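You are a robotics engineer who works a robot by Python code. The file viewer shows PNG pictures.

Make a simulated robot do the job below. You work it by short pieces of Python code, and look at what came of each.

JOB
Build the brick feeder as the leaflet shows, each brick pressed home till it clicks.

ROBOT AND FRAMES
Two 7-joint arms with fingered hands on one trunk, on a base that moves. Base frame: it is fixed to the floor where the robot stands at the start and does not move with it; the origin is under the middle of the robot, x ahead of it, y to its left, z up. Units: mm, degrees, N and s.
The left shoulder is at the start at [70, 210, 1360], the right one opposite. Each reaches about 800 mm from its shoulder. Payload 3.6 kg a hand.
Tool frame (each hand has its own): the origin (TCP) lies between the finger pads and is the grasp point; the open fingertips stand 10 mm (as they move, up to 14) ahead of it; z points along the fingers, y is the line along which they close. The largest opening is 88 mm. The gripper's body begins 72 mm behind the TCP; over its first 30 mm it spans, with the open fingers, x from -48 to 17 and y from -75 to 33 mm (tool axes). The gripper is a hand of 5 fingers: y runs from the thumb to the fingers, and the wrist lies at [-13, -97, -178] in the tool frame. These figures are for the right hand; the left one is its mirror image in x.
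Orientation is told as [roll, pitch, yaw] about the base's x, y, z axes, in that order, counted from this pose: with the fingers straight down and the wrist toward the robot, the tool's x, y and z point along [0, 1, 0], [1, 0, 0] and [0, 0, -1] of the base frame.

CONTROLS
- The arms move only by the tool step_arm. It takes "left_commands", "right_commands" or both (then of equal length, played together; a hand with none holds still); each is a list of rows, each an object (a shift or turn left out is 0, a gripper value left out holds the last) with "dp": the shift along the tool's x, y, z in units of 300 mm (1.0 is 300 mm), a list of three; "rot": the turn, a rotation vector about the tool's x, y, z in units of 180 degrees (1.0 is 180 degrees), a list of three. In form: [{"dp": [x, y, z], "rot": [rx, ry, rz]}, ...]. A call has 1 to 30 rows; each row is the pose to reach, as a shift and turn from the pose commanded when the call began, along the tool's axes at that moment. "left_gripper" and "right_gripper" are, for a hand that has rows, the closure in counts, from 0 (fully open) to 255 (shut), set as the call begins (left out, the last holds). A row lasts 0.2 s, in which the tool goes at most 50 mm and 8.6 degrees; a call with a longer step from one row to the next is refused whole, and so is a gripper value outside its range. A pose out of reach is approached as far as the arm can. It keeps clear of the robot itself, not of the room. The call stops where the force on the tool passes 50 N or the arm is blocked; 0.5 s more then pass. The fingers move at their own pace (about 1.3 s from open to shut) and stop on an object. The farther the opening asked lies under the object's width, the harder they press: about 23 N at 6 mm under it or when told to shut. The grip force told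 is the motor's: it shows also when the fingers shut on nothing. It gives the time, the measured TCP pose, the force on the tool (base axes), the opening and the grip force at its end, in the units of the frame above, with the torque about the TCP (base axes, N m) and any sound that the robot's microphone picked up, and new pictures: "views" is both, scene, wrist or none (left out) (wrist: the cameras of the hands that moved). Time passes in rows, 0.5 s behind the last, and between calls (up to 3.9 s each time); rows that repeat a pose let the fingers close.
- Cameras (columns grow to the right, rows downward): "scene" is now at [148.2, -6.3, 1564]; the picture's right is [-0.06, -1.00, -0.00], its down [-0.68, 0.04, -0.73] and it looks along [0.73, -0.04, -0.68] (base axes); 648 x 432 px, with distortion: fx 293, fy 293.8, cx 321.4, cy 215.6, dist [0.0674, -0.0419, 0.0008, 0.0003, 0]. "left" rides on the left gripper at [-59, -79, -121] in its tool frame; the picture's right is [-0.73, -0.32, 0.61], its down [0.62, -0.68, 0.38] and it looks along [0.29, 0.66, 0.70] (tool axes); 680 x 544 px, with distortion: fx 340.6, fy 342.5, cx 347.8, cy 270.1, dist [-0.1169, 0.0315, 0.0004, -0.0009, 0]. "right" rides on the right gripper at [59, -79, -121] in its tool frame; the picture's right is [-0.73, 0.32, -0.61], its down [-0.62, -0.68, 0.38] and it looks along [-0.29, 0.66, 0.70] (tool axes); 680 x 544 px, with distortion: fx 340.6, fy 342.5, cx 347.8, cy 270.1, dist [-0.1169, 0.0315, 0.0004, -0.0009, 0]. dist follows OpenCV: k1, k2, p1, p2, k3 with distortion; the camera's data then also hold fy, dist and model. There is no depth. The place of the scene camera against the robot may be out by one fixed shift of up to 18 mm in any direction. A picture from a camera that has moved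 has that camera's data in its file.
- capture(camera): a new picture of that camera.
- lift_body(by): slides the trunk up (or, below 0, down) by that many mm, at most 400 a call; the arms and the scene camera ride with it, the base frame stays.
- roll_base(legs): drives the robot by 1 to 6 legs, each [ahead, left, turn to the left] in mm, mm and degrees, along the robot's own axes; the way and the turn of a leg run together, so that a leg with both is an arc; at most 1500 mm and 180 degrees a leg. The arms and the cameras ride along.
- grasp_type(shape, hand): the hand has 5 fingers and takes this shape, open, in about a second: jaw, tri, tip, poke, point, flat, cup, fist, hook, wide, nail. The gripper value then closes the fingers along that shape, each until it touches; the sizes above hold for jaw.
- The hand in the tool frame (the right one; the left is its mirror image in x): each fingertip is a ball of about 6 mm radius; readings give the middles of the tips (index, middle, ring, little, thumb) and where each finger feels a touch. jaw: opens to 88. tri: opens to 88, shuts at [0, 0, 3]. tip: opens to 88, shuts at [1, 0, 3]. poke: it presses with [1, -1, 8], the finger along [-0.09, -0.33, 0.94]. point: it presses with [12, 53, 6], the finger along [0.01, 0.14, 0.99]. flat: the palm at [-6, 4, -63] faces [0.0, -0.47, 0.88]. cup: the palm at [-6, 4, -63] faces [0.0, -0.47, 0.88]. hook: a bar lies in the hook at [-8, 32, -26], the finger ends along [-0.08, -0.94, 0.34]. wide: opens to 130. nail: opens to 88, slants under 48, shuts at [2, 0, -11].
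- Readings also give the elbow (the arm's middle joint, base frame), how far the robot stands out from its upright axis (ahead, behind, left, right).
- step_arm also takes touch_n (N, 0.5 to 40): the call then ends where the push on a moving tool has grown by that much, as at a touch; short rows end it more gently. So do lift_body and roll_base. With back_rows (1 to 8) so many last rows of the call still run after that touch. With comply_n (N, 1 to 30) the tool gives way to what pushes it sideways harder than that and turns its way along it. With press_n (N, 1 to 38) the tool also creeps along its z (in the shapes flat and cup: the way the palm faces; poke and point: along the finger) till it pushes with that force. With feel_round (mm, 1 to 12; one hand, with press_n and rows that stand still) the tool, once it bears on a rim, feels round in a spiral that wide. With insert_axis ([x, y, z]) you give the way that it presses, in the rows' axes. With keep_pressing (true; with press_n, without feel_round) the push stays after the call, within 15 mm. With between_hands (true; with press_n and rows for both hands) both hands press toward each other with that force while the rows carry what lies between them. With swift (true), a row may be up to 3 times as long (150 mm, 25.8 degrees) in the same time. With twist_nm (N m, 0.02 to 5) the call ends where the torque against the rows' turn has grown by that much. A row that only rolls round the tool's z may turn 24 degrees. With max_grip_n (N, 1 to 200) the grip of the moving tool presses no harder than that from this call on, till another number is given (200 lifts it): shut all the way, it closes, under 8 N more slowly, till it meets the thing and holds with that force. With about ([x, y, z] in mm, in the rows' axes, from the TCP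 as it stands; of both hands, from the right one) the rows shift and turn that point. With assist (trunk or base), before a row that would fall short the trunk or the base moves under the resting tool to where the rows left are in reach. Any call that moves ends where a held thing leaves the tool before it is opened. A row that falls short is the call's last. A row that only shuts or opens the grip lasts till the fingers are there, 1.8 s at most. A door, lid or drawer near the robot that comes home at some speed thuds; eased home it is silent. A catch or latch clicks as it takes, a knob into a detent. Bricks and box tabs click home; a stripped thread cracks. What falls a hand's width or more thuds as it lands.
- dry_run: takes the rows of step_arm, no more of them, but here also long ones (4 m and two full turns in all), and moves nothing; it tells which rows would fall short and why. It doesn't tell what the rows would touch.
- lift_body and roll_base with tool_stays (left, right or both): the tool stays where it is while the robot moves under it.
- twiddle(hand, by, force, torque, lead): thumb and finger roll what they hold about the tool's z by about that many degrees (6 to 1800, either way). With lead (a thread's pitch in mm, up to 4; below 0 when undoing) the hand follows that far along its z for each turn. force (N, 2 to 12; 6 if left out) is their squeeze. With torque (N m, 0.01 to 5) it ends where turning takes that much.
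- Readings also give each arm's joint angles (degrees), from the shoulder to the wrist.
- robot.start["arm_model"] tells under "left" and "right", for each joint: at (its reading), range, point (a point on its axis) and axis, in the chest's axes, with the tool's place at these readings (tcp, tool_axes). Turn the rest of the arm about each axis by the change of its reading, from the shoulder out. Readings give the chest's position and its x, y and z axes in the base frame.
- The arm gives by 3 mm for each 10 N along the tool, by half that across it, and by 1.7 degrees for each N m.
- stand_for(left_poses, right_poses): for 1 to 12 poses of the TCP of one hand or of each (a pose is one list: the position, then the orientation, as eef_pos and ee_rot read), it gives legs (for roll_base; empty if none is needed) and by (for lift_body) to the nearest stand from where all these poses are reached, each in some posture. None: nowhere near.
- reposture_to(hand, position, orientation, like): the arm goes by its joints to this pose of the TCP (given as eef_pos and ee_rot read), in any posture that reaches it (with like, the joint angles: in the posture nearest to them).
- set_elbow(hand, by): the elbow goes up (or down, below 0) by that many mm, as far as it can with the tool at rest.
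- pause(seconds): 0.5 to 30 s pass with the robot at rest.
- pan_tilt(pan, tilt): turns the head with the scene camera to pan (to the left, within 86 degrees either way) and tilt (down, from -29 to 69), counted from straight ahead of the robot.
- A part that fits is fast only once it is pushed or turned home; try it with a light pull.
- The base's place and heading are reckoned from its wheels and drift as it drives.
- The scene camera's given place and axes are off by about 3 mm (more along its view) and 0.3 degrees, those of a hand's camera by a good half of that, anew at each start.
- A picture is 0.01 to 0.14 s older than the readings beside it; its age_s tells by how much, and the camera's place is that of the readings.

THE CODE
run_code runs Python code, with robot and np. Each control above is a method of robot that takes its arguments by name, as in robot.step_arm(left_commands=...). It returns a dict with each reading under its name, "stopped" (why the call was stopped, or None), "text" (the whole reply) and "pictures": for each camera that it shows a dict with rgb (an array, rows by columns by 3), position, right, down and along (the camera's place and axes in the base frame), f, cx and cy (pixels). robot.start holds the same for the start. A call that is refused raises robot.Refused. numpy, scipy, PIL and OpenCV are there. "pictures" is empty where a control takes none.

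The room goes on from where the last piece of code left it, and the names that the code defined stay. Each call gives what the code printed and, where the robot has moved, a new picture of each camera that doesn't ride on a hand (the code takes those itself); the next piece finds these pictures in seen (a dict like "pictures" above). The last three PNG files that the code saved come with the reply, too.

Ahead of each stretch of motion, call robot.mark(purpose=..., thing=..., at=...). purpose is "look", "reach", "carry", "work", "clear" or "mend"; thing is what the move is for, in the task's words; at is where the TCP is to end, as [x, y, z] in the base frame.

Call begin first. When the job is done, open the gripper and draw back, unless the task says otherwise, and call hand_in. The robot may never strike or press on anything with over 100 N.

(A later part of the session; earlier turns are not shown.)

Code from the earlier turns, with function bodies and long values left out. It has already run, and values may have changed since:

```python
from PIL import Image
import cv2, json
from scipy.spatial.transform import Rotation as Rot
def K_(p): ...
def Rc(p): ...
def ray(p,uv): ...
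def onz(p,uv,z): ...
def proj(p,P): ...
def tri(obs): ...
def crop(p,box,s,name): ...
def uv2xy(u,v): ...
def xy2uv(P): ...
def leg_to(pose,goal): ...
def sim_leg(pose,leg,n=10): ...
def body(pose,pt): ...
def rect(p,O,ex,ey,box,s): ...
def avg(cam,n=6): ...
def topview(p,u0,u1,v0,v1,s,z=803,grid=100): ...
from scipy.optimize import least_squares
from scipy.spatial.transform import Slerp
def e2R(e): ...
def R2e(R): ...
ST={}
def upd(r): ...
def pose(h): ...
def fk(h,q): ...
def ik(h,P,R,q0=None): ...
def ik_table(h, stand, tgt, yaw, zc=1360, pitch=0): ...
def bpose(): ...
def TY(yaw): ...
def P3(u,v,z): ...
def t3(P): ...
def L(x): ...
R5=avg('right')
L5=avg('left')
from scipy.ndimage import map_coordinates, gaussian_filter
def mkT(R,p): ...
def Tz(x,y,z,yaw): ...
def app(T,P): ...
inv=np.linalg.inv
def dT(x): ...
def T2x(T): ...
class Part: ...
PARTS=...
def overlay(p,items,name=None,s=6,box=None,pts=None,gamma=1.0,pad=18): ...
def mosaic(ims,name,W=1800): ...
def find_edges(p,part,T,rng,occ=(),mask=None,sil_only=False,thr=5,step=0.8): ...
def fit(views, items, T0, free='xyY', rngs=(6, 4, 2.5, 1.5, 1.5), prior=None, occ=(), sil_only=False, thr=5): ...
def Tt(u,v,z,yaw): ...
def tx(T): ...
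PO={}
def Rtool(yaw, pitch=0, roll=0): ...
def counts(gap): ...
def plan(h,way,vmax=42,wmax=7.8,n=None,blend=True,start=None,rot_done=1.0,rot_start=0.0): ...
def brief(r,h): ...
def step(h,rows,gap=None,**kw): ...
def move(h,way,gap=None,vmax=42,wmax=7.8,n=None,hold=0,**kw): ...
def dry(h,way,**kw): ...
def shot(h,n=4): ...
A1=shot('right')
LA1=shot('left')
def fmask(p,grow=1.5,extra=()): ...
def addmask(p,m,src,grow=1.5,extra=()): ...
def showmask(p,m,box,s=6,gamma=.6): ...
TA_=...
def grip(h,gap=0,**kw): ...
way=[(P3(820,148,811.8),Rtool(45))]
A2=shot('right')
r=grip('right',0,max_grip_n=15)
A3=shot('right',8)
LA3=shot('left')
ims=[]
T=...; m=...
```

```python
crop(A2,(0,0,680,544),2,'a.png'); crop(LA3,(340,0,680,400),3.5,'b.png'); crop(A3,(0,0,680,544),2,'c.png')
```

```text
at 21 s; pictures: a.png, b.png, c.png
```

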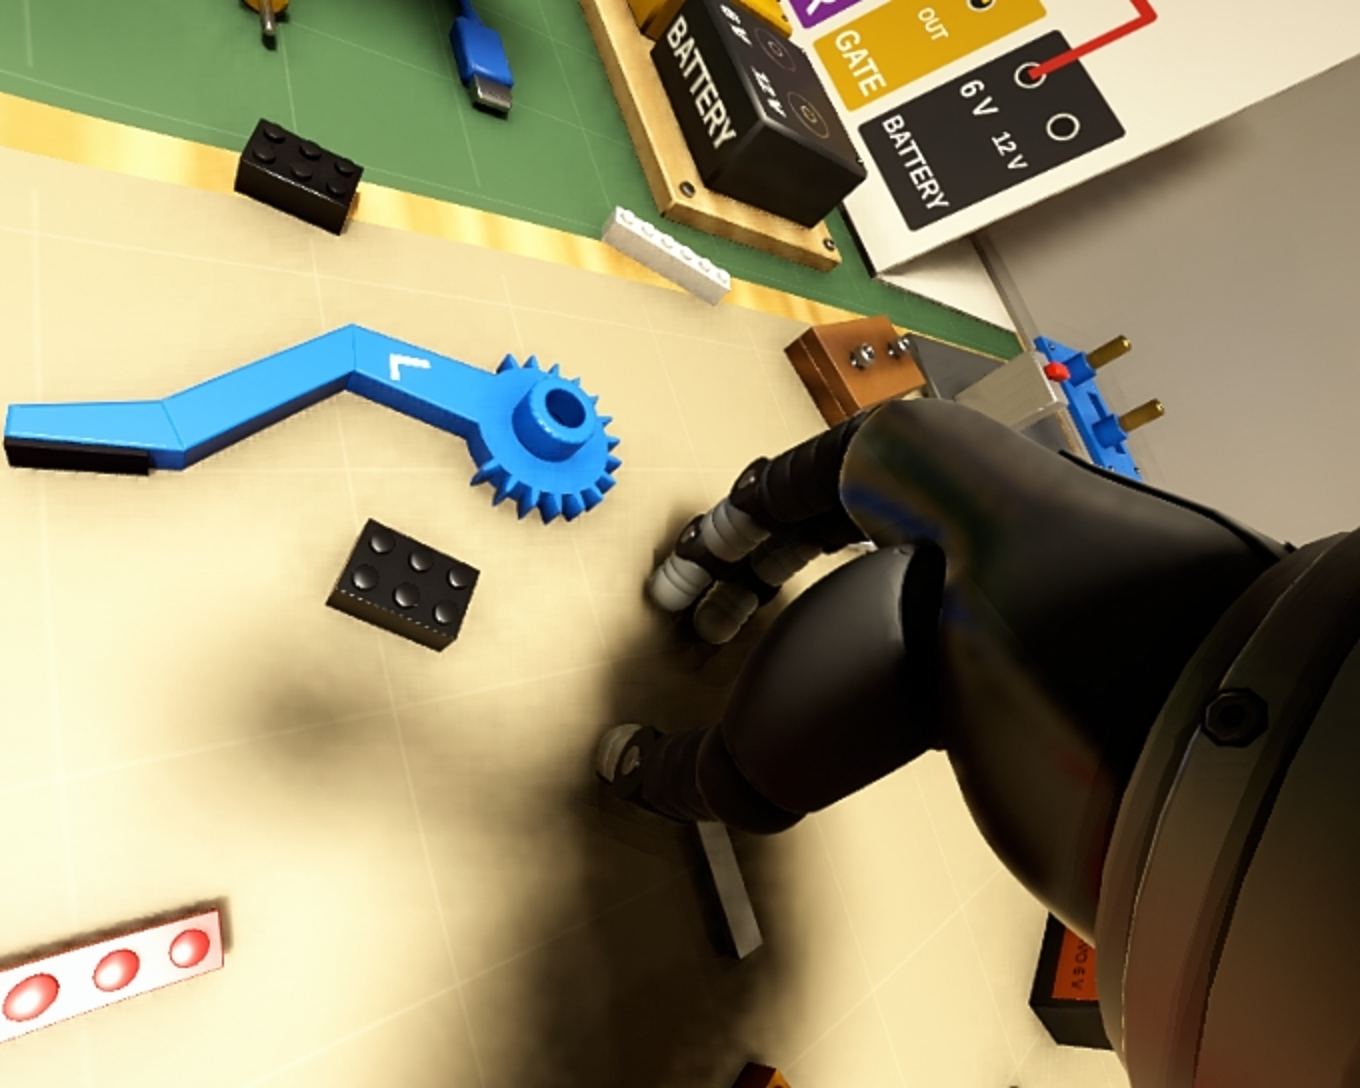

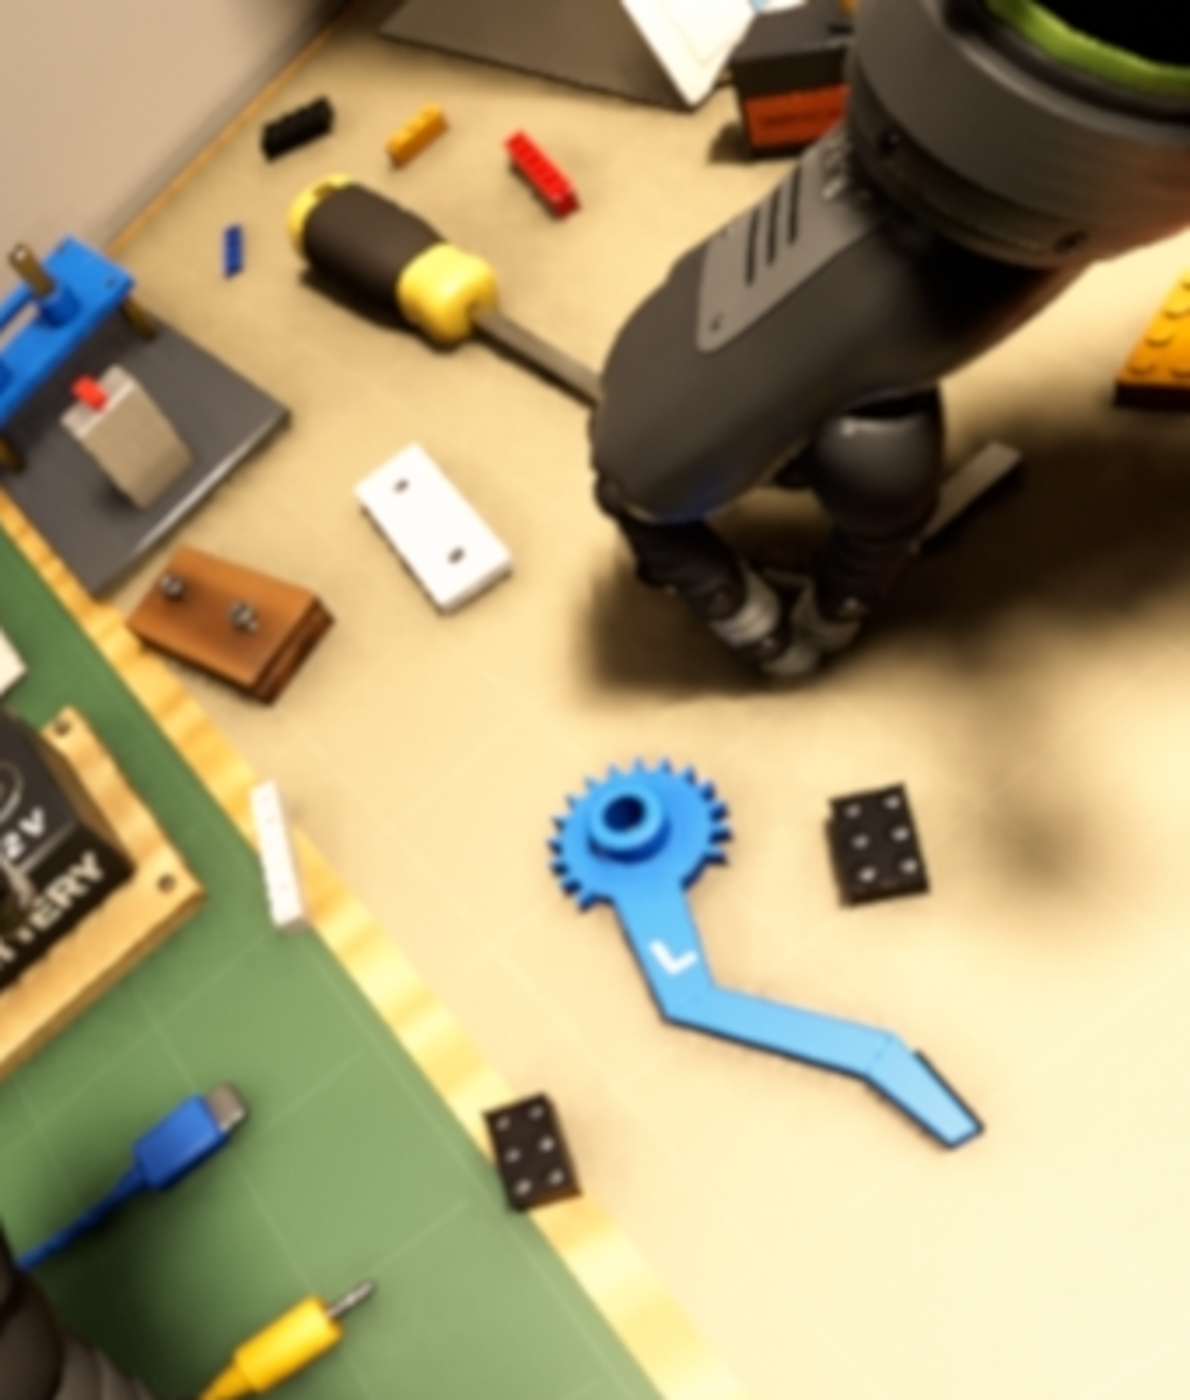

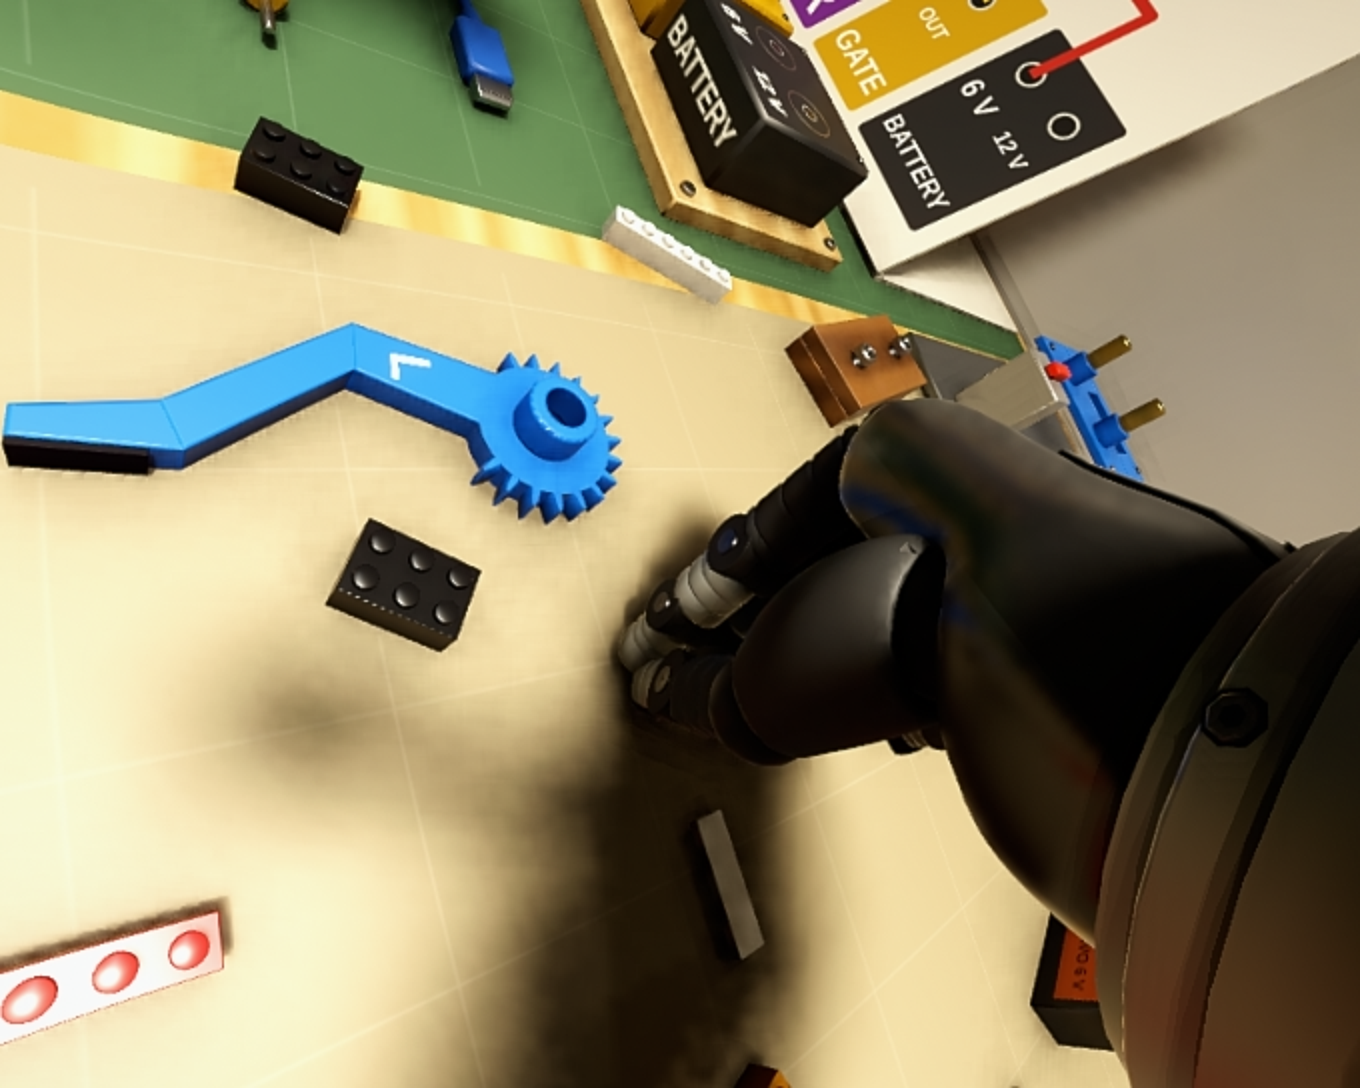

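```python
c=xy2uv(onz(A3,(205,288),810)); print(c)
T=fit([A3],PARTS['b23'],Tt(*c,800.5,-25),free='xyY'); print(tx(T),fit.med,fit.n)
T2=fit([A3,LA3],PARTS['b23'],T,free='xyzY'); print(tx(T2),fit.med,fit.n)
PO['bA']=T
tv=topview(A3,790,960,30,190,6,z=806,grid=20)
mosaic([overlay(A3,[(PARTS['b23'],T)],s=7,pad=12,gamma=.6),tv],'a.png')
for n,k in [('bB','b23'),('tile','tile'),('w16','b16')]:
    T=fit([A3],PARTS[k],PO[n]@dT([0,0,800.5-PO[n][2,3],0,0,0]),free='xyY',thr=2); PO[n]=T
    print(n,tx(T),round(fit.med,2),fit.n)
```

```text
[846.3  93. ]
[846.2  93.2 800.5   0.    0.  -30.9] 0.6710023413706421 130
[845.9  93.6 799.9   0.    0.  -30.7] 0.38937665605078386 241
bB [947.9  83.7 800.5   0.    0.  -18.5] 0.32 125
tile [770.4 151.8 800.5   0.    0.   92.4] 0.15 104
w16 [954.5 198.1 800.5   0.    0.  -20.5] 0.25 188
at 21 s; pictures: a.png
```

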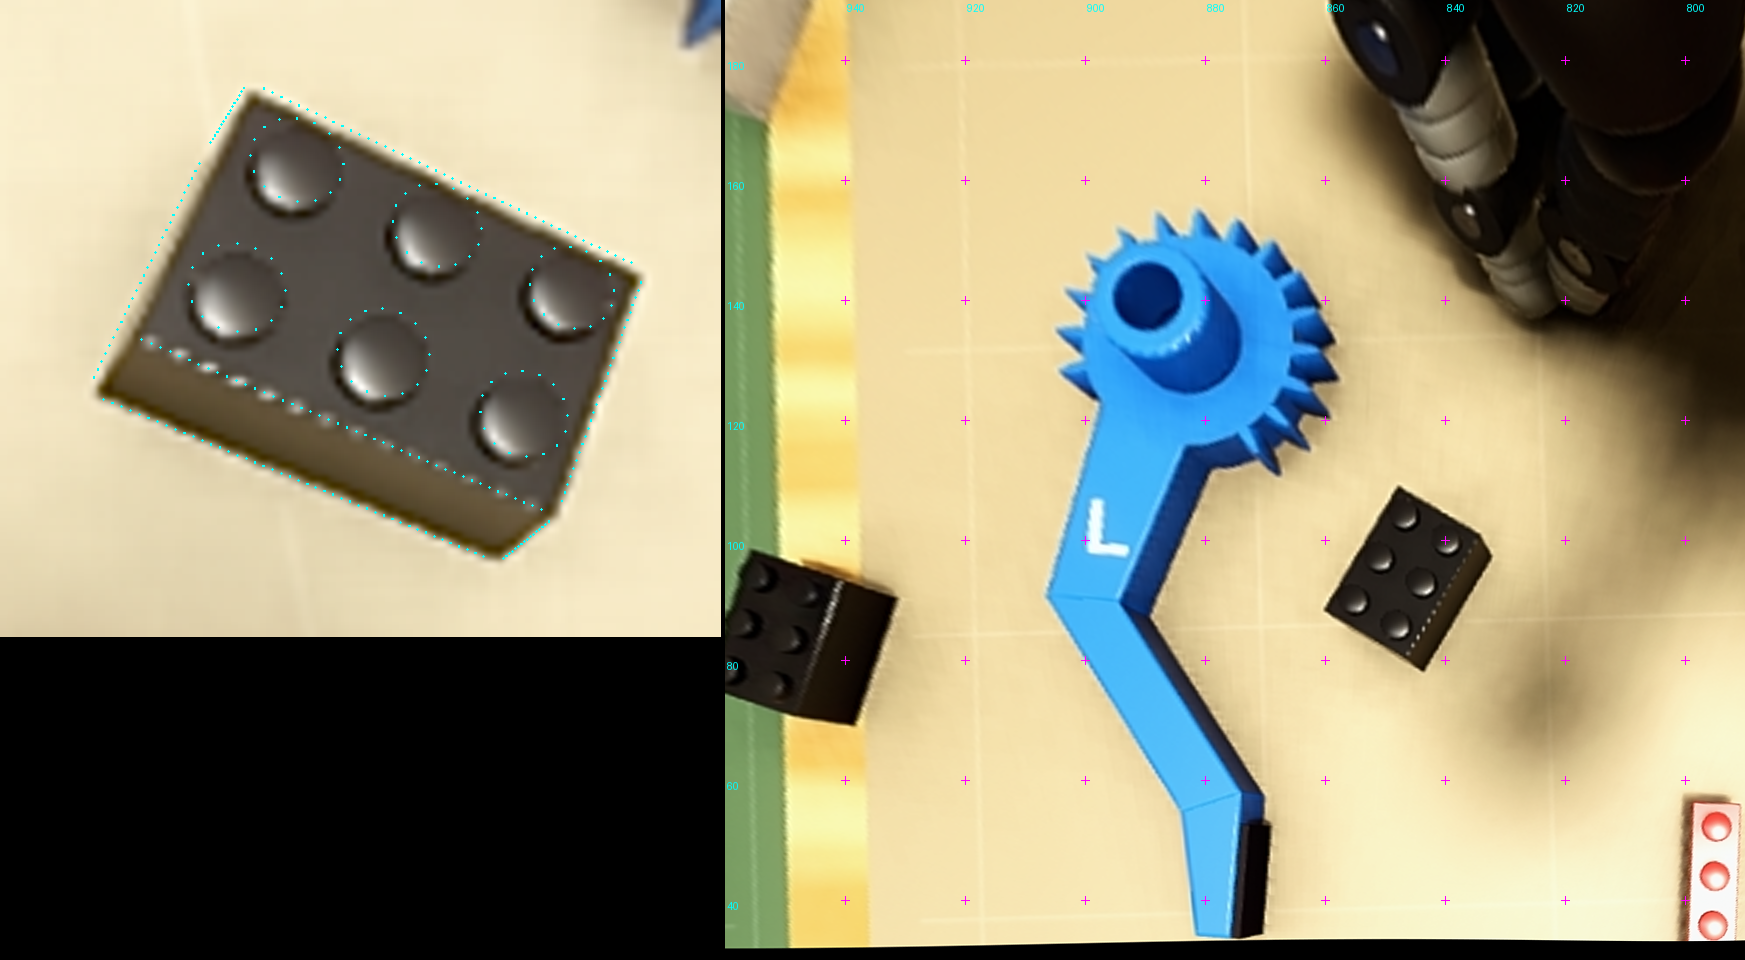

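```python
def find_edges(p,part,T,rng,occ=(),mask=None,sil_only=False,thr=5,step=0.8):
    C=np.array(p['position'],float)
    P,D,S=part.samples(T,C,step,sil_only); W=app(T,P)
    ok=~part.hits(T,C,W)
    for q,Tq in occ: ok&=~q.hits(Tq,C,W)
    uv=proj(p,W); t=proj(p,app(T,P+D*.3))-uv; t/=np.linalg.norm(t,axis=1,keepdims=True); n=np.c_[-t[:,1],t[:,0]]
    Hh,Ww=p['rgb'].shape[:2]
    ok&=(uv[:,0]>5)&(uv[:,0]<Ww-6)&(uv[:,1]>5)&(uv[:,1]<Hh-6)
    if mask is not None: ok&=~mask[np.clip(uv[:,1].round().astype(int),0,Hh-1),np.clip(uv[:,0].round().astype(int),0,Ww-1)]
    P,uv,n,t,S=P[ok],uv[ok],n[ok],t[ok],S[ok]
    if len(P)==0: return P,uv,n,np.zeros(0),np.zeros(0)
    if '_f' not in p: p['_f']=gaussian_filter(p.get('flt',p['rgb']).astype(float),(0.5,0.5,0))
    ss=np.arange(-rng-2.5,rng+2.51,0.25); prof=0
    for o in(-1,0,1):
        X=uv[:,None]+n[:,None]*ss[None,:,None]+t[:,None]*o
        prof=prof+np.stack([map_coordinates(p['_f'][...,c],[X[...,1],X[...,0]],order=1,mode='nearest') for c in range(3)],-1)/3
    g=np.linalg.norm(prof[:,4:]-prof[:,:-4],axis=2); s2=ss[2:-2]
    pk=(g[:,1:-1]>=g[:,:-2])&(g[:,1:-1]>g[:,2:])&(abs(s2[1:-1])<=rng)[None]; sc=np.where(pk,g[:,1:-1]*np.exp(-.5*(s2[1:-1]/rng)**2),0)
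    i=sc.argmax(1)+1; r_=np.arange(len(i)); gm=g[r_,i]
    a,b,c=g[r_,i-1],gm,g[r_,i+1]; off=s2[i]+0.25*0.5*(a-c)/np.minimum(a-2*b+c,-1e-6)
    hi=prof[r_,np.clip(i+2+7,0,len(ss)-1)]+6; lo=prof[r_,np.clip(i+2-7,0,len(ss)-1)]+6
    dd=(hi-lo)**2+1e-6; con=(np.tanh(np.log(np.maximum(hi,1)/np.maximum(lo,1)))*dd).sum(1)/dd.sum(1)
    good=(sc.max(1)>thr)
    return P[good],(uv+n*off[:,None])[good],n[good],np.minimum(gm[good]/(4*thr+2),1)*np.where(S[good],1,.7),con[good]
BIAS={'right':0.5,'left':0.9,'scene':0.5}
def fit(views,items,T0,free='xyY',rngs=(6,4,2.5,2,1.5),prior=None,occ=(),sil_only=False,thr=4):
    if isinstance(items,Part): items=[(items,np.eye(4))]
    views=[v if isinstance(v,tuple) else (v,None) for v in views]
    idx=['xyzRPY'.index(c) for c in free]; x=np.zeros(6); k=len(idx)
    b0=np.array([BIAS[p.get('hand','right')] for p,m in views]); bb=b0.copy()
    for rng in rngs:
        T=T0@dT(x); E=[]
        for vi,(p,m) in enumerate(views):
            for j0,(part,Tr) in enumerate(items):
                oc=list(occ)+[(q,T@Tq) for j,(q,Tq) in enumerate(items) if j!=j0]
                P,uv,n,w,con=find_edges(p,part,T@Tr,rng,oc,m,sil_only,thr)
                if len(P): E.append((p,app(Tr,P),uv,n,w,con,vi))
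        def raw(T,b): return [((proj(p,app(T,P))-uv)*n).sum(1)-b[vi]*con for p,P,uv,n,w,con,vi in E]
        ww=np.concatenate([e[4] for e in E])
        def f(y):
            xx=np.zeros(6); xx[idx]=y[:k]
            r=np.concatenate(raw(T0@dT(xx),y[k:])); c=max(0.5,rng/3); r=np.sign(r)*c*np.sqrt(np.log1p((r/c)**2))*ww
            if prior is not None: r=np.r_[r,(xx/np.array(prior))[idx]]
            return np.r_[r,(y[k:]-b0)/0.25]
        s=least_squares(f,np.r_[x[idx],bb]); x[idx]=s.x[:k]; bb=s.x[k:]
    T=T0@dT(x); res=np.concatenate(raw(T,bb))
    fit.E=E; fit.x=x; fit.med=round(float(np.median(abs(res))),2); fit.n=len(res); fit.b=bb.round(2).tolist()
    try: fit.sd=np.sqrt(np.diag(np.linalg.inv(s.jac.T@s.jac)))[:k]*0.6
    except Exception: fit.sd=None
    return T
def avg(cam,n=6):
    ps=[robot.capture(camera=cam)['pictures'][cam] for i in range(n)]
    p=dict(ps[-1]); p['flt']=np.mean([q['rgb'].astype(float) for q in ps],0); p['rgb']=np.clip(p['flt']+.5,0,255).astype(np.uint8); p['hand']=cam; return p
def shot(h,n=4):
    p=avg(h,n)
    if h!='scene': p['tcp']=mkT(pose(h)[1],pose(h)[0]); p['tips']=np.array(ST[h+'_fingertips']); p['shape']=ST[h+'_shape']
    return p
T=fit([A3],PARTS['b23'],PO['bA']); print(tx(T),fit.med,fit.n,fit.b); PO['bA']=T
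x=tx(T); yaw=x[5]+90
tg=P3(x[0],x[1],828)-Rtool(yaw)[:,1]*1.0
robot.mark(purpose="mend",thing="black 2x3 brick",at=L(tg))
p,_=pose('right')
r=move('right',[(p+[0,0,30],None),(tg+[0,0,10],Rtool(yaw)),(tg,Rtool(yaw))],gap=27,vmax=22)
A4=shot('right'); m=fmask(A4,3)
T=fit([(A4,m)],PARTS['b23'],PO['bA'],thr=2); print(tx(T),fit.med,fit.n,fit.b,T2x(inv(A4['tcp'])@T))
mosaic([overlay(A4,[(PARTS['b23'],T)],s=6,pad=60,gamma=.5),overlay(A3,[(PARTS['b23'],PO['bA'])],s=7,pad=12,gamma=.6)],'a.png')
```

```text
[845.9  93.3 800.5   0.    0.  -30.8] 0.15 139 [0.65]
right t 23.1 uvz [843.7  93.2 827.7] rpy [ 0.3 -0.4 59.3] F [0.0, -0.8, 0.1] gap 24.5 grip 0.1 stop None ["right joints allow a turn about the tool's z of: [70.0, -60.0]"]
[845.7  92.2 800.5   0.    0.  -31. ] 0.08 130 [0.5] [   1.8    1.    27.2  179.6    0.3 -179.7]
at 23 s; pictures: scene, a.png
```

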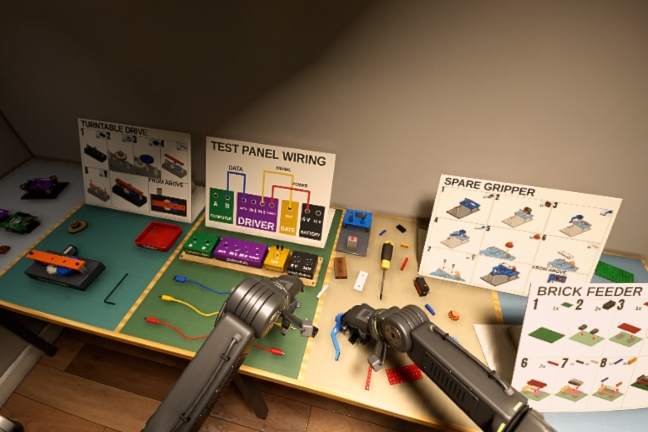

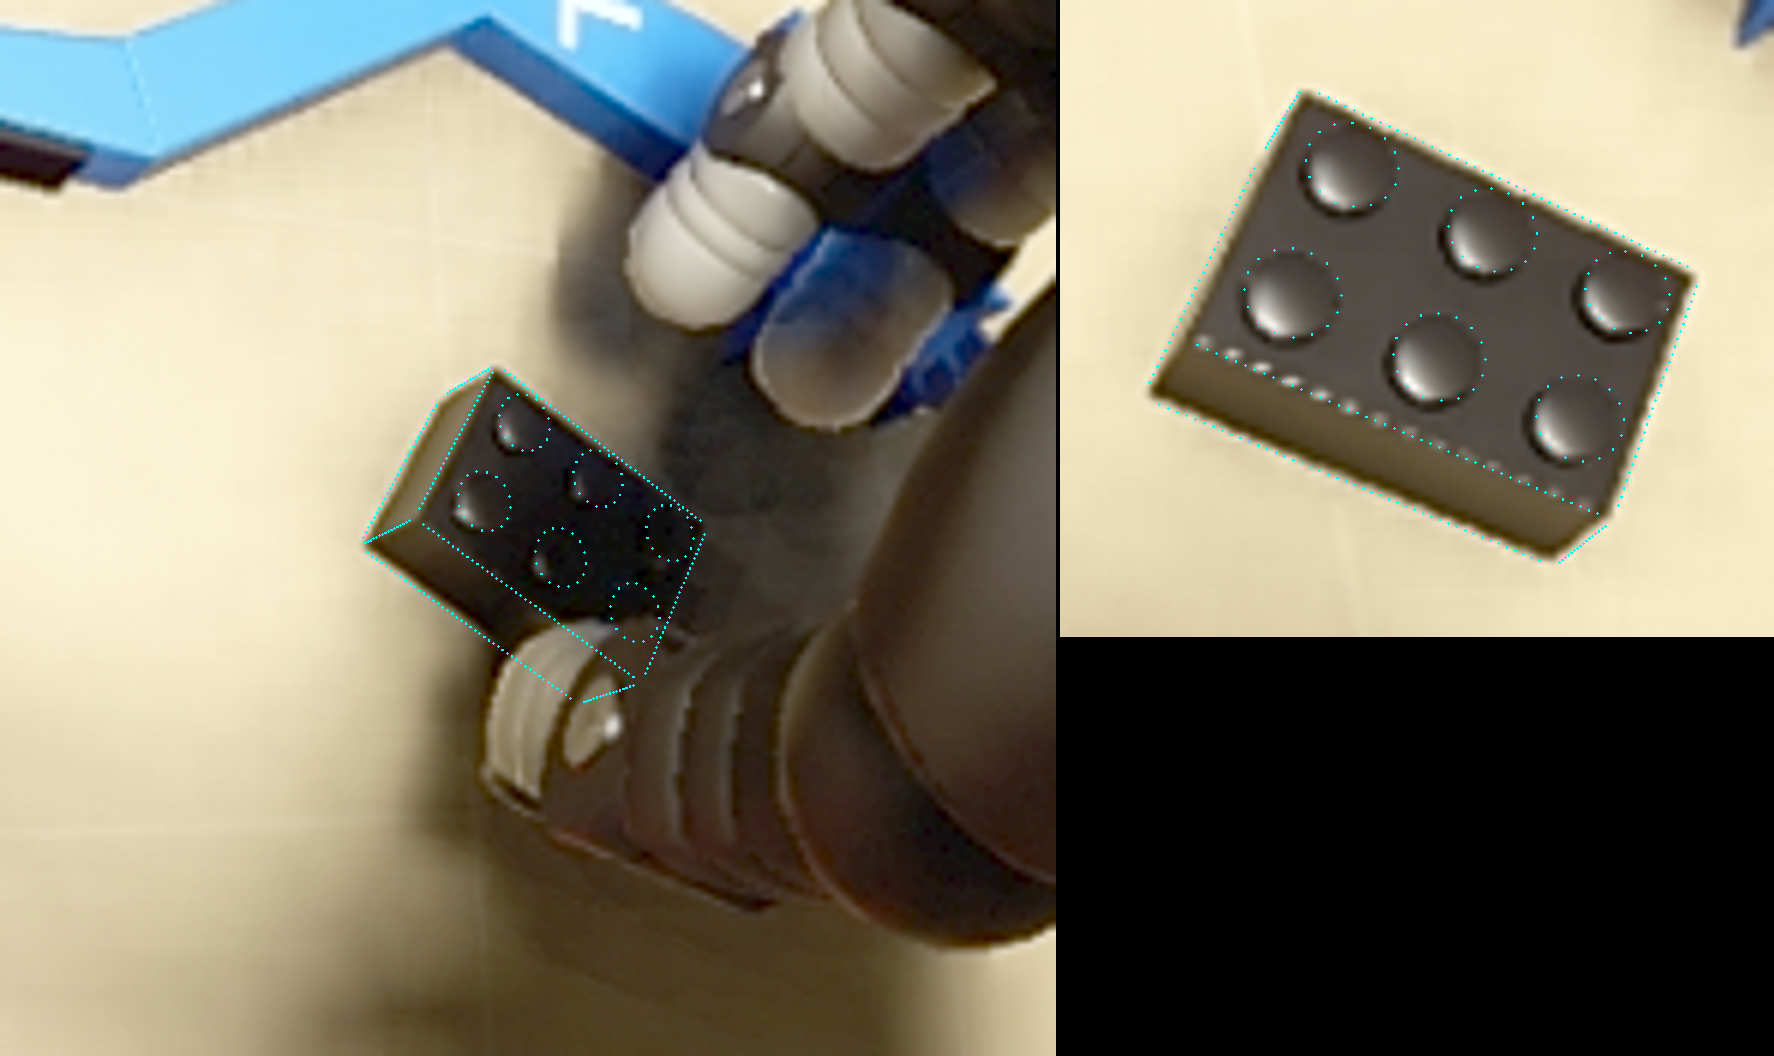

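```python
PO['bA']=T; x=tx(T); yaw=x[5]+90
tg=P3(x[0],x[1],811.8)-Rtool(yaw)[:,1]*0.5
robot.mark(purpose="reach",thing="black 2x3 brick",at=L(tg))
r=move('right',[(tg,Rtool(yaw))],vmax=8)
A5=shot('right'); m=fmask(A5,3)
T=fit([(A5,m)],PARTS['b23'],PO['bA'],thr=2); print(tx(T),fit.med,fit.n,fit.b,T2x(inv(A5['tcp'])@T))
ims=[overlay(A5,[(PARTS['b23'],T)],s=6,pad=40,gamma=.5)]
if fit.med<0.3 and fit.n>70 and np.linalg.norm(fit.x[:2])<2.5:
    r=grip('right',0,max_grip_n=15); print(ST['right_fingertips'])
    A6=shot('right',8); m=fmask(A6,4)
    T=fit([(A6,m)],PARTS['b23'],T,thr=2); print(tx(T),fit.med,fit.n,fit.b,T2x(inv(A6['tcp'])@T))
    ims.append(overlay(A6,[(PARTS['b23'],T)],s=6,pad=40,gamma=.5))
    LA6=shot('left'); ims.append(overlay(LA6,[(PARTS['b23'],T)],s=6,pad=40,gamma=.5))
mosaic(ims,'a.png')
```

```text
right t 24.2 uvz [845.5  91.6 812.8] rpy [-0.2  0.  59.4] F [-0.5, -0.5, 0.3] gap 24.5 grip 0.1 stop None ["right joints allow a turn about the tool's z of: [60.0, -50.0]"]
[845.3  92.2 800.5   0.    0.  -31.3] 0.13 107 [0.51] [  -0.5    0.1   12.3  180.    -0.2 -179.3]
right t 25.5 uvz [845.5  91.7 812.6] rpy [-0.2  0.  59.4] F [-0.3, 0.6, 0.1] gap 10.9 grip 15.0 stop None ["right joints allow a turn about the tool's z of: [60.0, -50.0]"]
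[[6.7, 13.4, 3.7], [-7.7, 13.1, 2.6], [-21.0, -5.9, -49.0], [-30.2, -6.3, -54.6], [0.8, -10.6, 1.7]]
[846.5  93.4 800.5   0.    0.  -31.3] 0.22 46 [0.47] [  -0.9    1.8   12.1  180.    -0.2 -179.3]
at 25 s; pictures: scene, a.png
```

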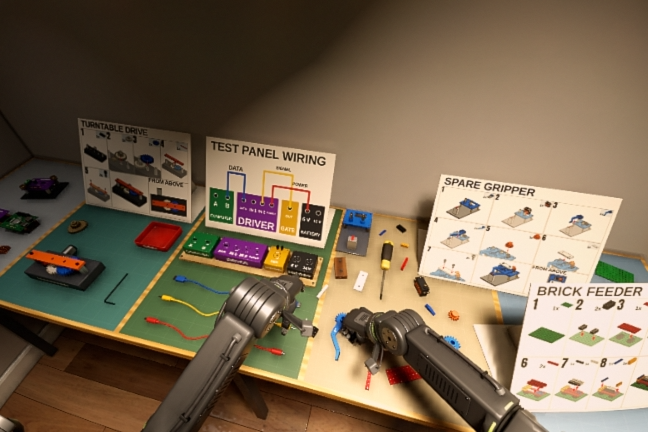

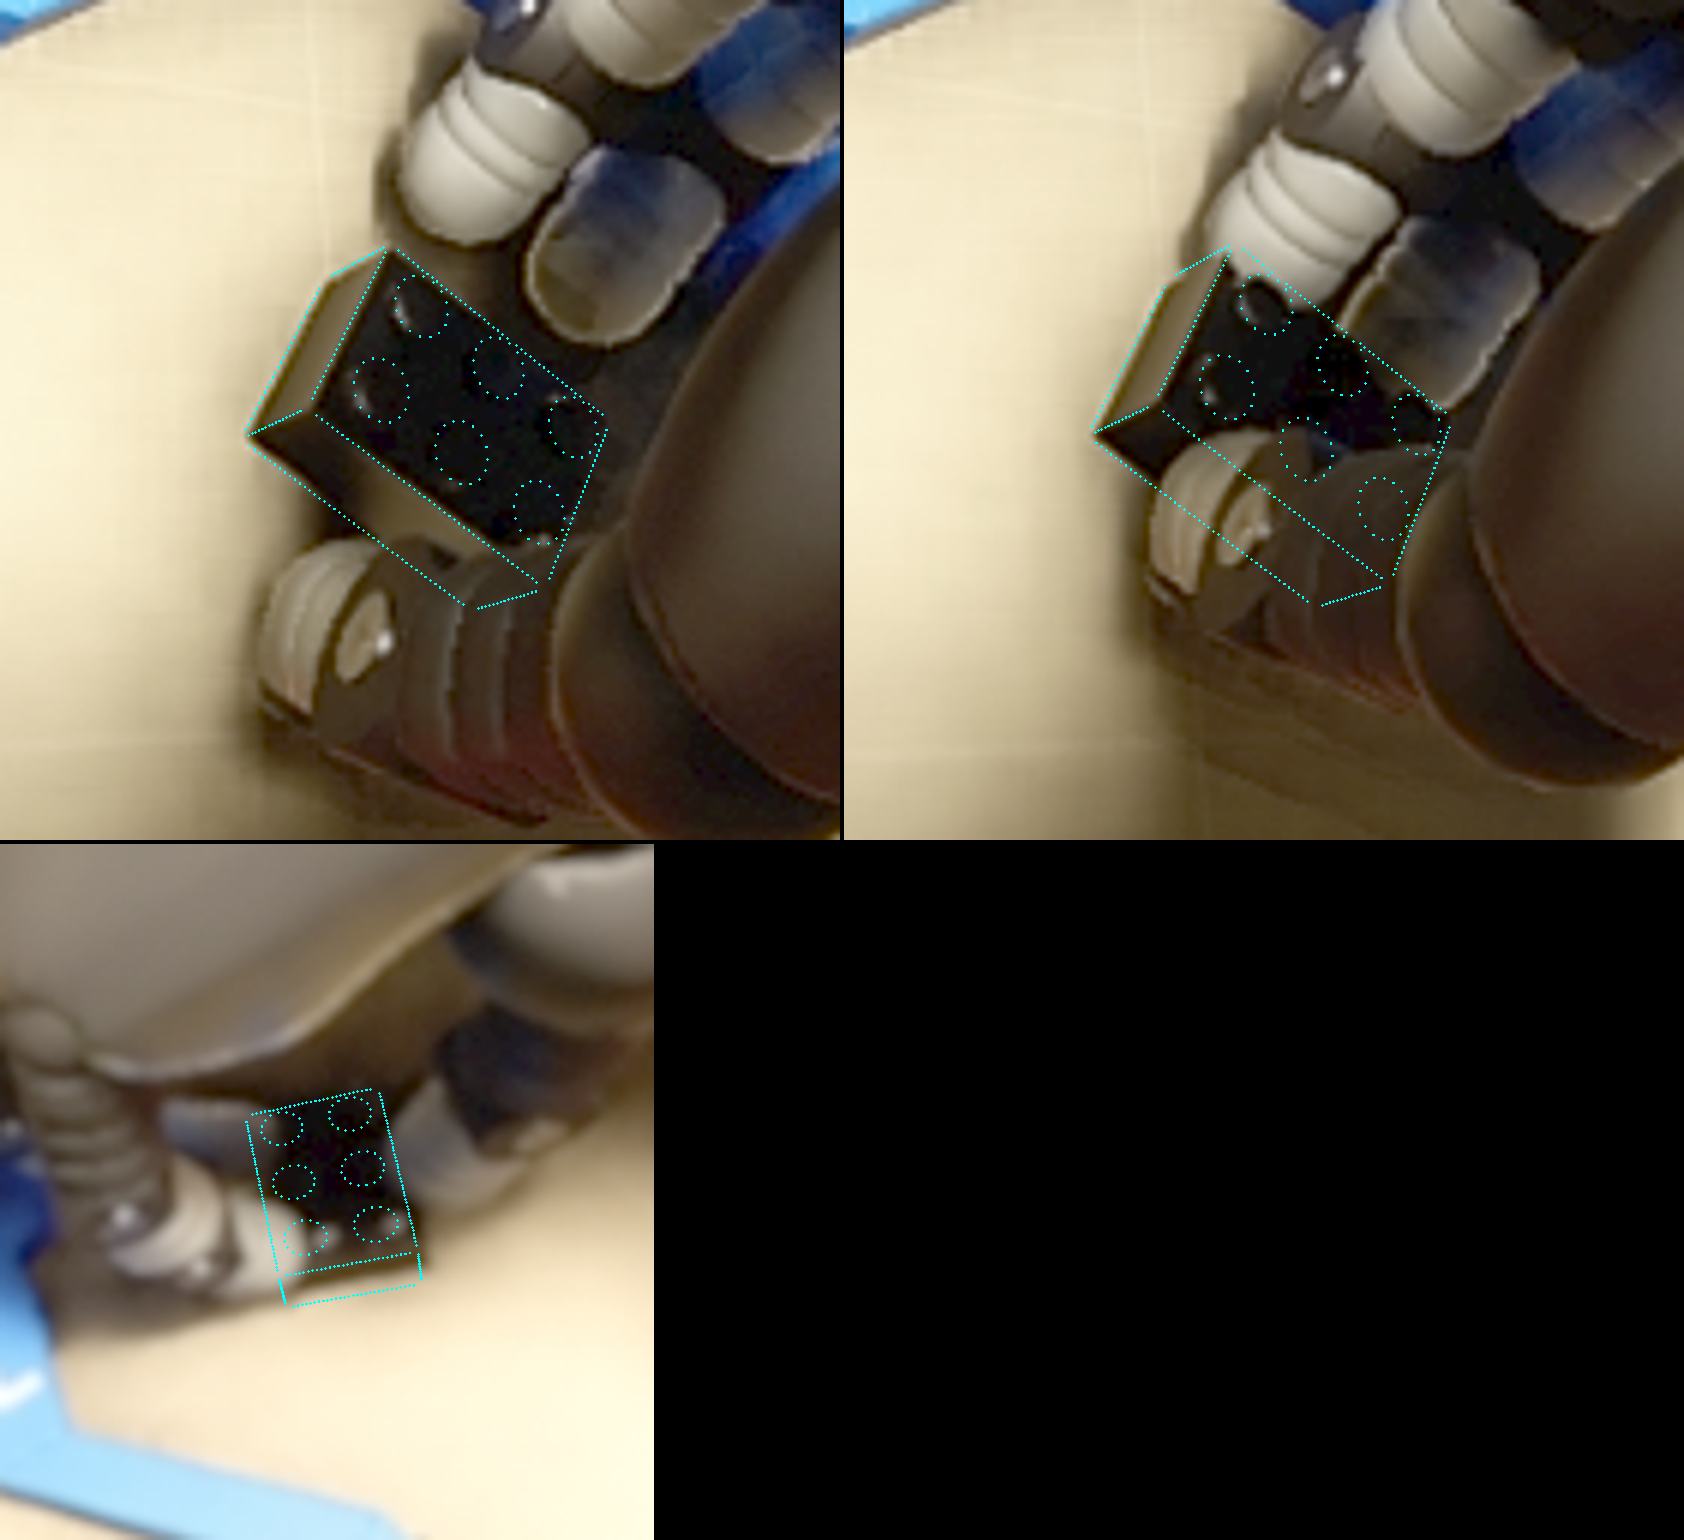

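```python
G=inv(A6['tcp'])@T
p,R=pose('right')
robot.mark(purpose="carry",thing="black 2x3 brick",at=L(p+[0,0,30]))
r=move('right',[(p+[0,0,30],Rtool(59))],vmax=10); print(ST['right_fingertips'])
A7=shot('right',8); m=fmask(A7,4)
T=fit([(A7,m)],PARTS['b23'],A7['tcp']@G,free='xyzRPY',prior=[1,1,1,2,2,2],thr=2); print(tx(T),fit.med,fit.n,fit.b,T2x(inv(A7['tcp'])@T),fit.x)
LA7=shot('left')
mosaic([overlay(A7,[(PARTS['b23'],A7['tcp']@G)],s=6,pad=40,gamma=.5),overlay(A7,[(PARTS['b23'],T)],s=6,pad=40,gamma=.5),overlay(LA7,[(PARTS['b23'],T)],s=6,pad=40,gamma=.5)],'a.png')
print(r['text'])
```

```text
right t 26.9 uvz [847.5  91.6 841.6] rpy [-0.1 -0.1 58.8] F [-0.6, 0.4, 0.0] gap 10.3 grip 14.9 stop None ["right joints allow a turn about the tool's z of: [70.0, -70.0]"]
[[7.0, 13.0, 2.9], [-8.3, 11.6, 2.0], [-21.2, -5.2, -54.2], [-31.0, -4.9, -59.0], [-0.6, -10.8, 1.6]]
[847.6  94.2 829.7  -0.4  -1.  -30.8] 0.18 49 [0.35] [ -2.2   1.4  11.9 179.5   0.9 179.6] [ 1.3 -0.3  0.2 -0.5 -1.1  1.1]
time: 26.9
left_eef_pos: [1169.1, 852.1, 962.8]
left_ee_rot: [0.0, 0.0, -56.4]
left_wrist_force: [-0.8, -0.3, -0.1]
left_moment: [0.0, 0.0, 0.0]
left_finger_gap: 87.7
left_grasp_force: 0.1
left_shape: jaw
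left_fingertips: [[-4.9, 48.7, 2.4], [9.1, 50.3, 2.9], [23.2, 50.2, 0.2], [35.5, 47.9, -15.4], [0.1, -49.2, 0.5]]
left_joint angles: [-6.6, 12.7, -14.4, 122.5, -1.0, -77.5, 19.3]
left_elbow: [1055.4, 1210.9, 1059.1]
right_eef_pos: [1078.9, 745.0, 841.6]
right_ee_rot: [-0.1, -0.1, 2.5]
right_wrist_force: [-0.6, 0.4, 0.0]
right_moment: [-0.03, -0.02, 0.0]
right_finger_gap: 10.3
right_grasp_force: 14.9
right_shape: tri
right_fingertips: [[7.0, 13.0, 2.9], [-8.3, 11.6, 2.0], [-21.2, -5.2, -54.2], [-31.0, -4.9, -59.0], [-0.6, -10.8, 1.6]]
right_touch: [[7.0, 8.8, 3.2], [-7.8, 8.5, 2.9], -, -, [-0.7, -7.2, 2.8]]
right_joint angles: [30.7, 15.4, -64.3, 74.1, 41.6, -41.0, -11.1]
right_elbow: [705.1, 770.2, 1106.7]
right joints allow a turn about the tool's z of: [70.0, -70.0]
trunk travel left (down, up): [-896.0, 44.0]
robot x, y, heading: [792.6, 1113.9, -56.5]
stands out: [520.0, 267.0, 332.0, 343.0]
chest position: [796.4, 1112.9, 1359.3]
chest axes: [[0.5549, -0.8319, -0.0019], [0.8319, 0.5549, -0.0003], [0.0013, -0.0015, 1.0]]
head pan, tilt: [14.9, 45.0]
at 27 s; pictures: scene, a.png
```

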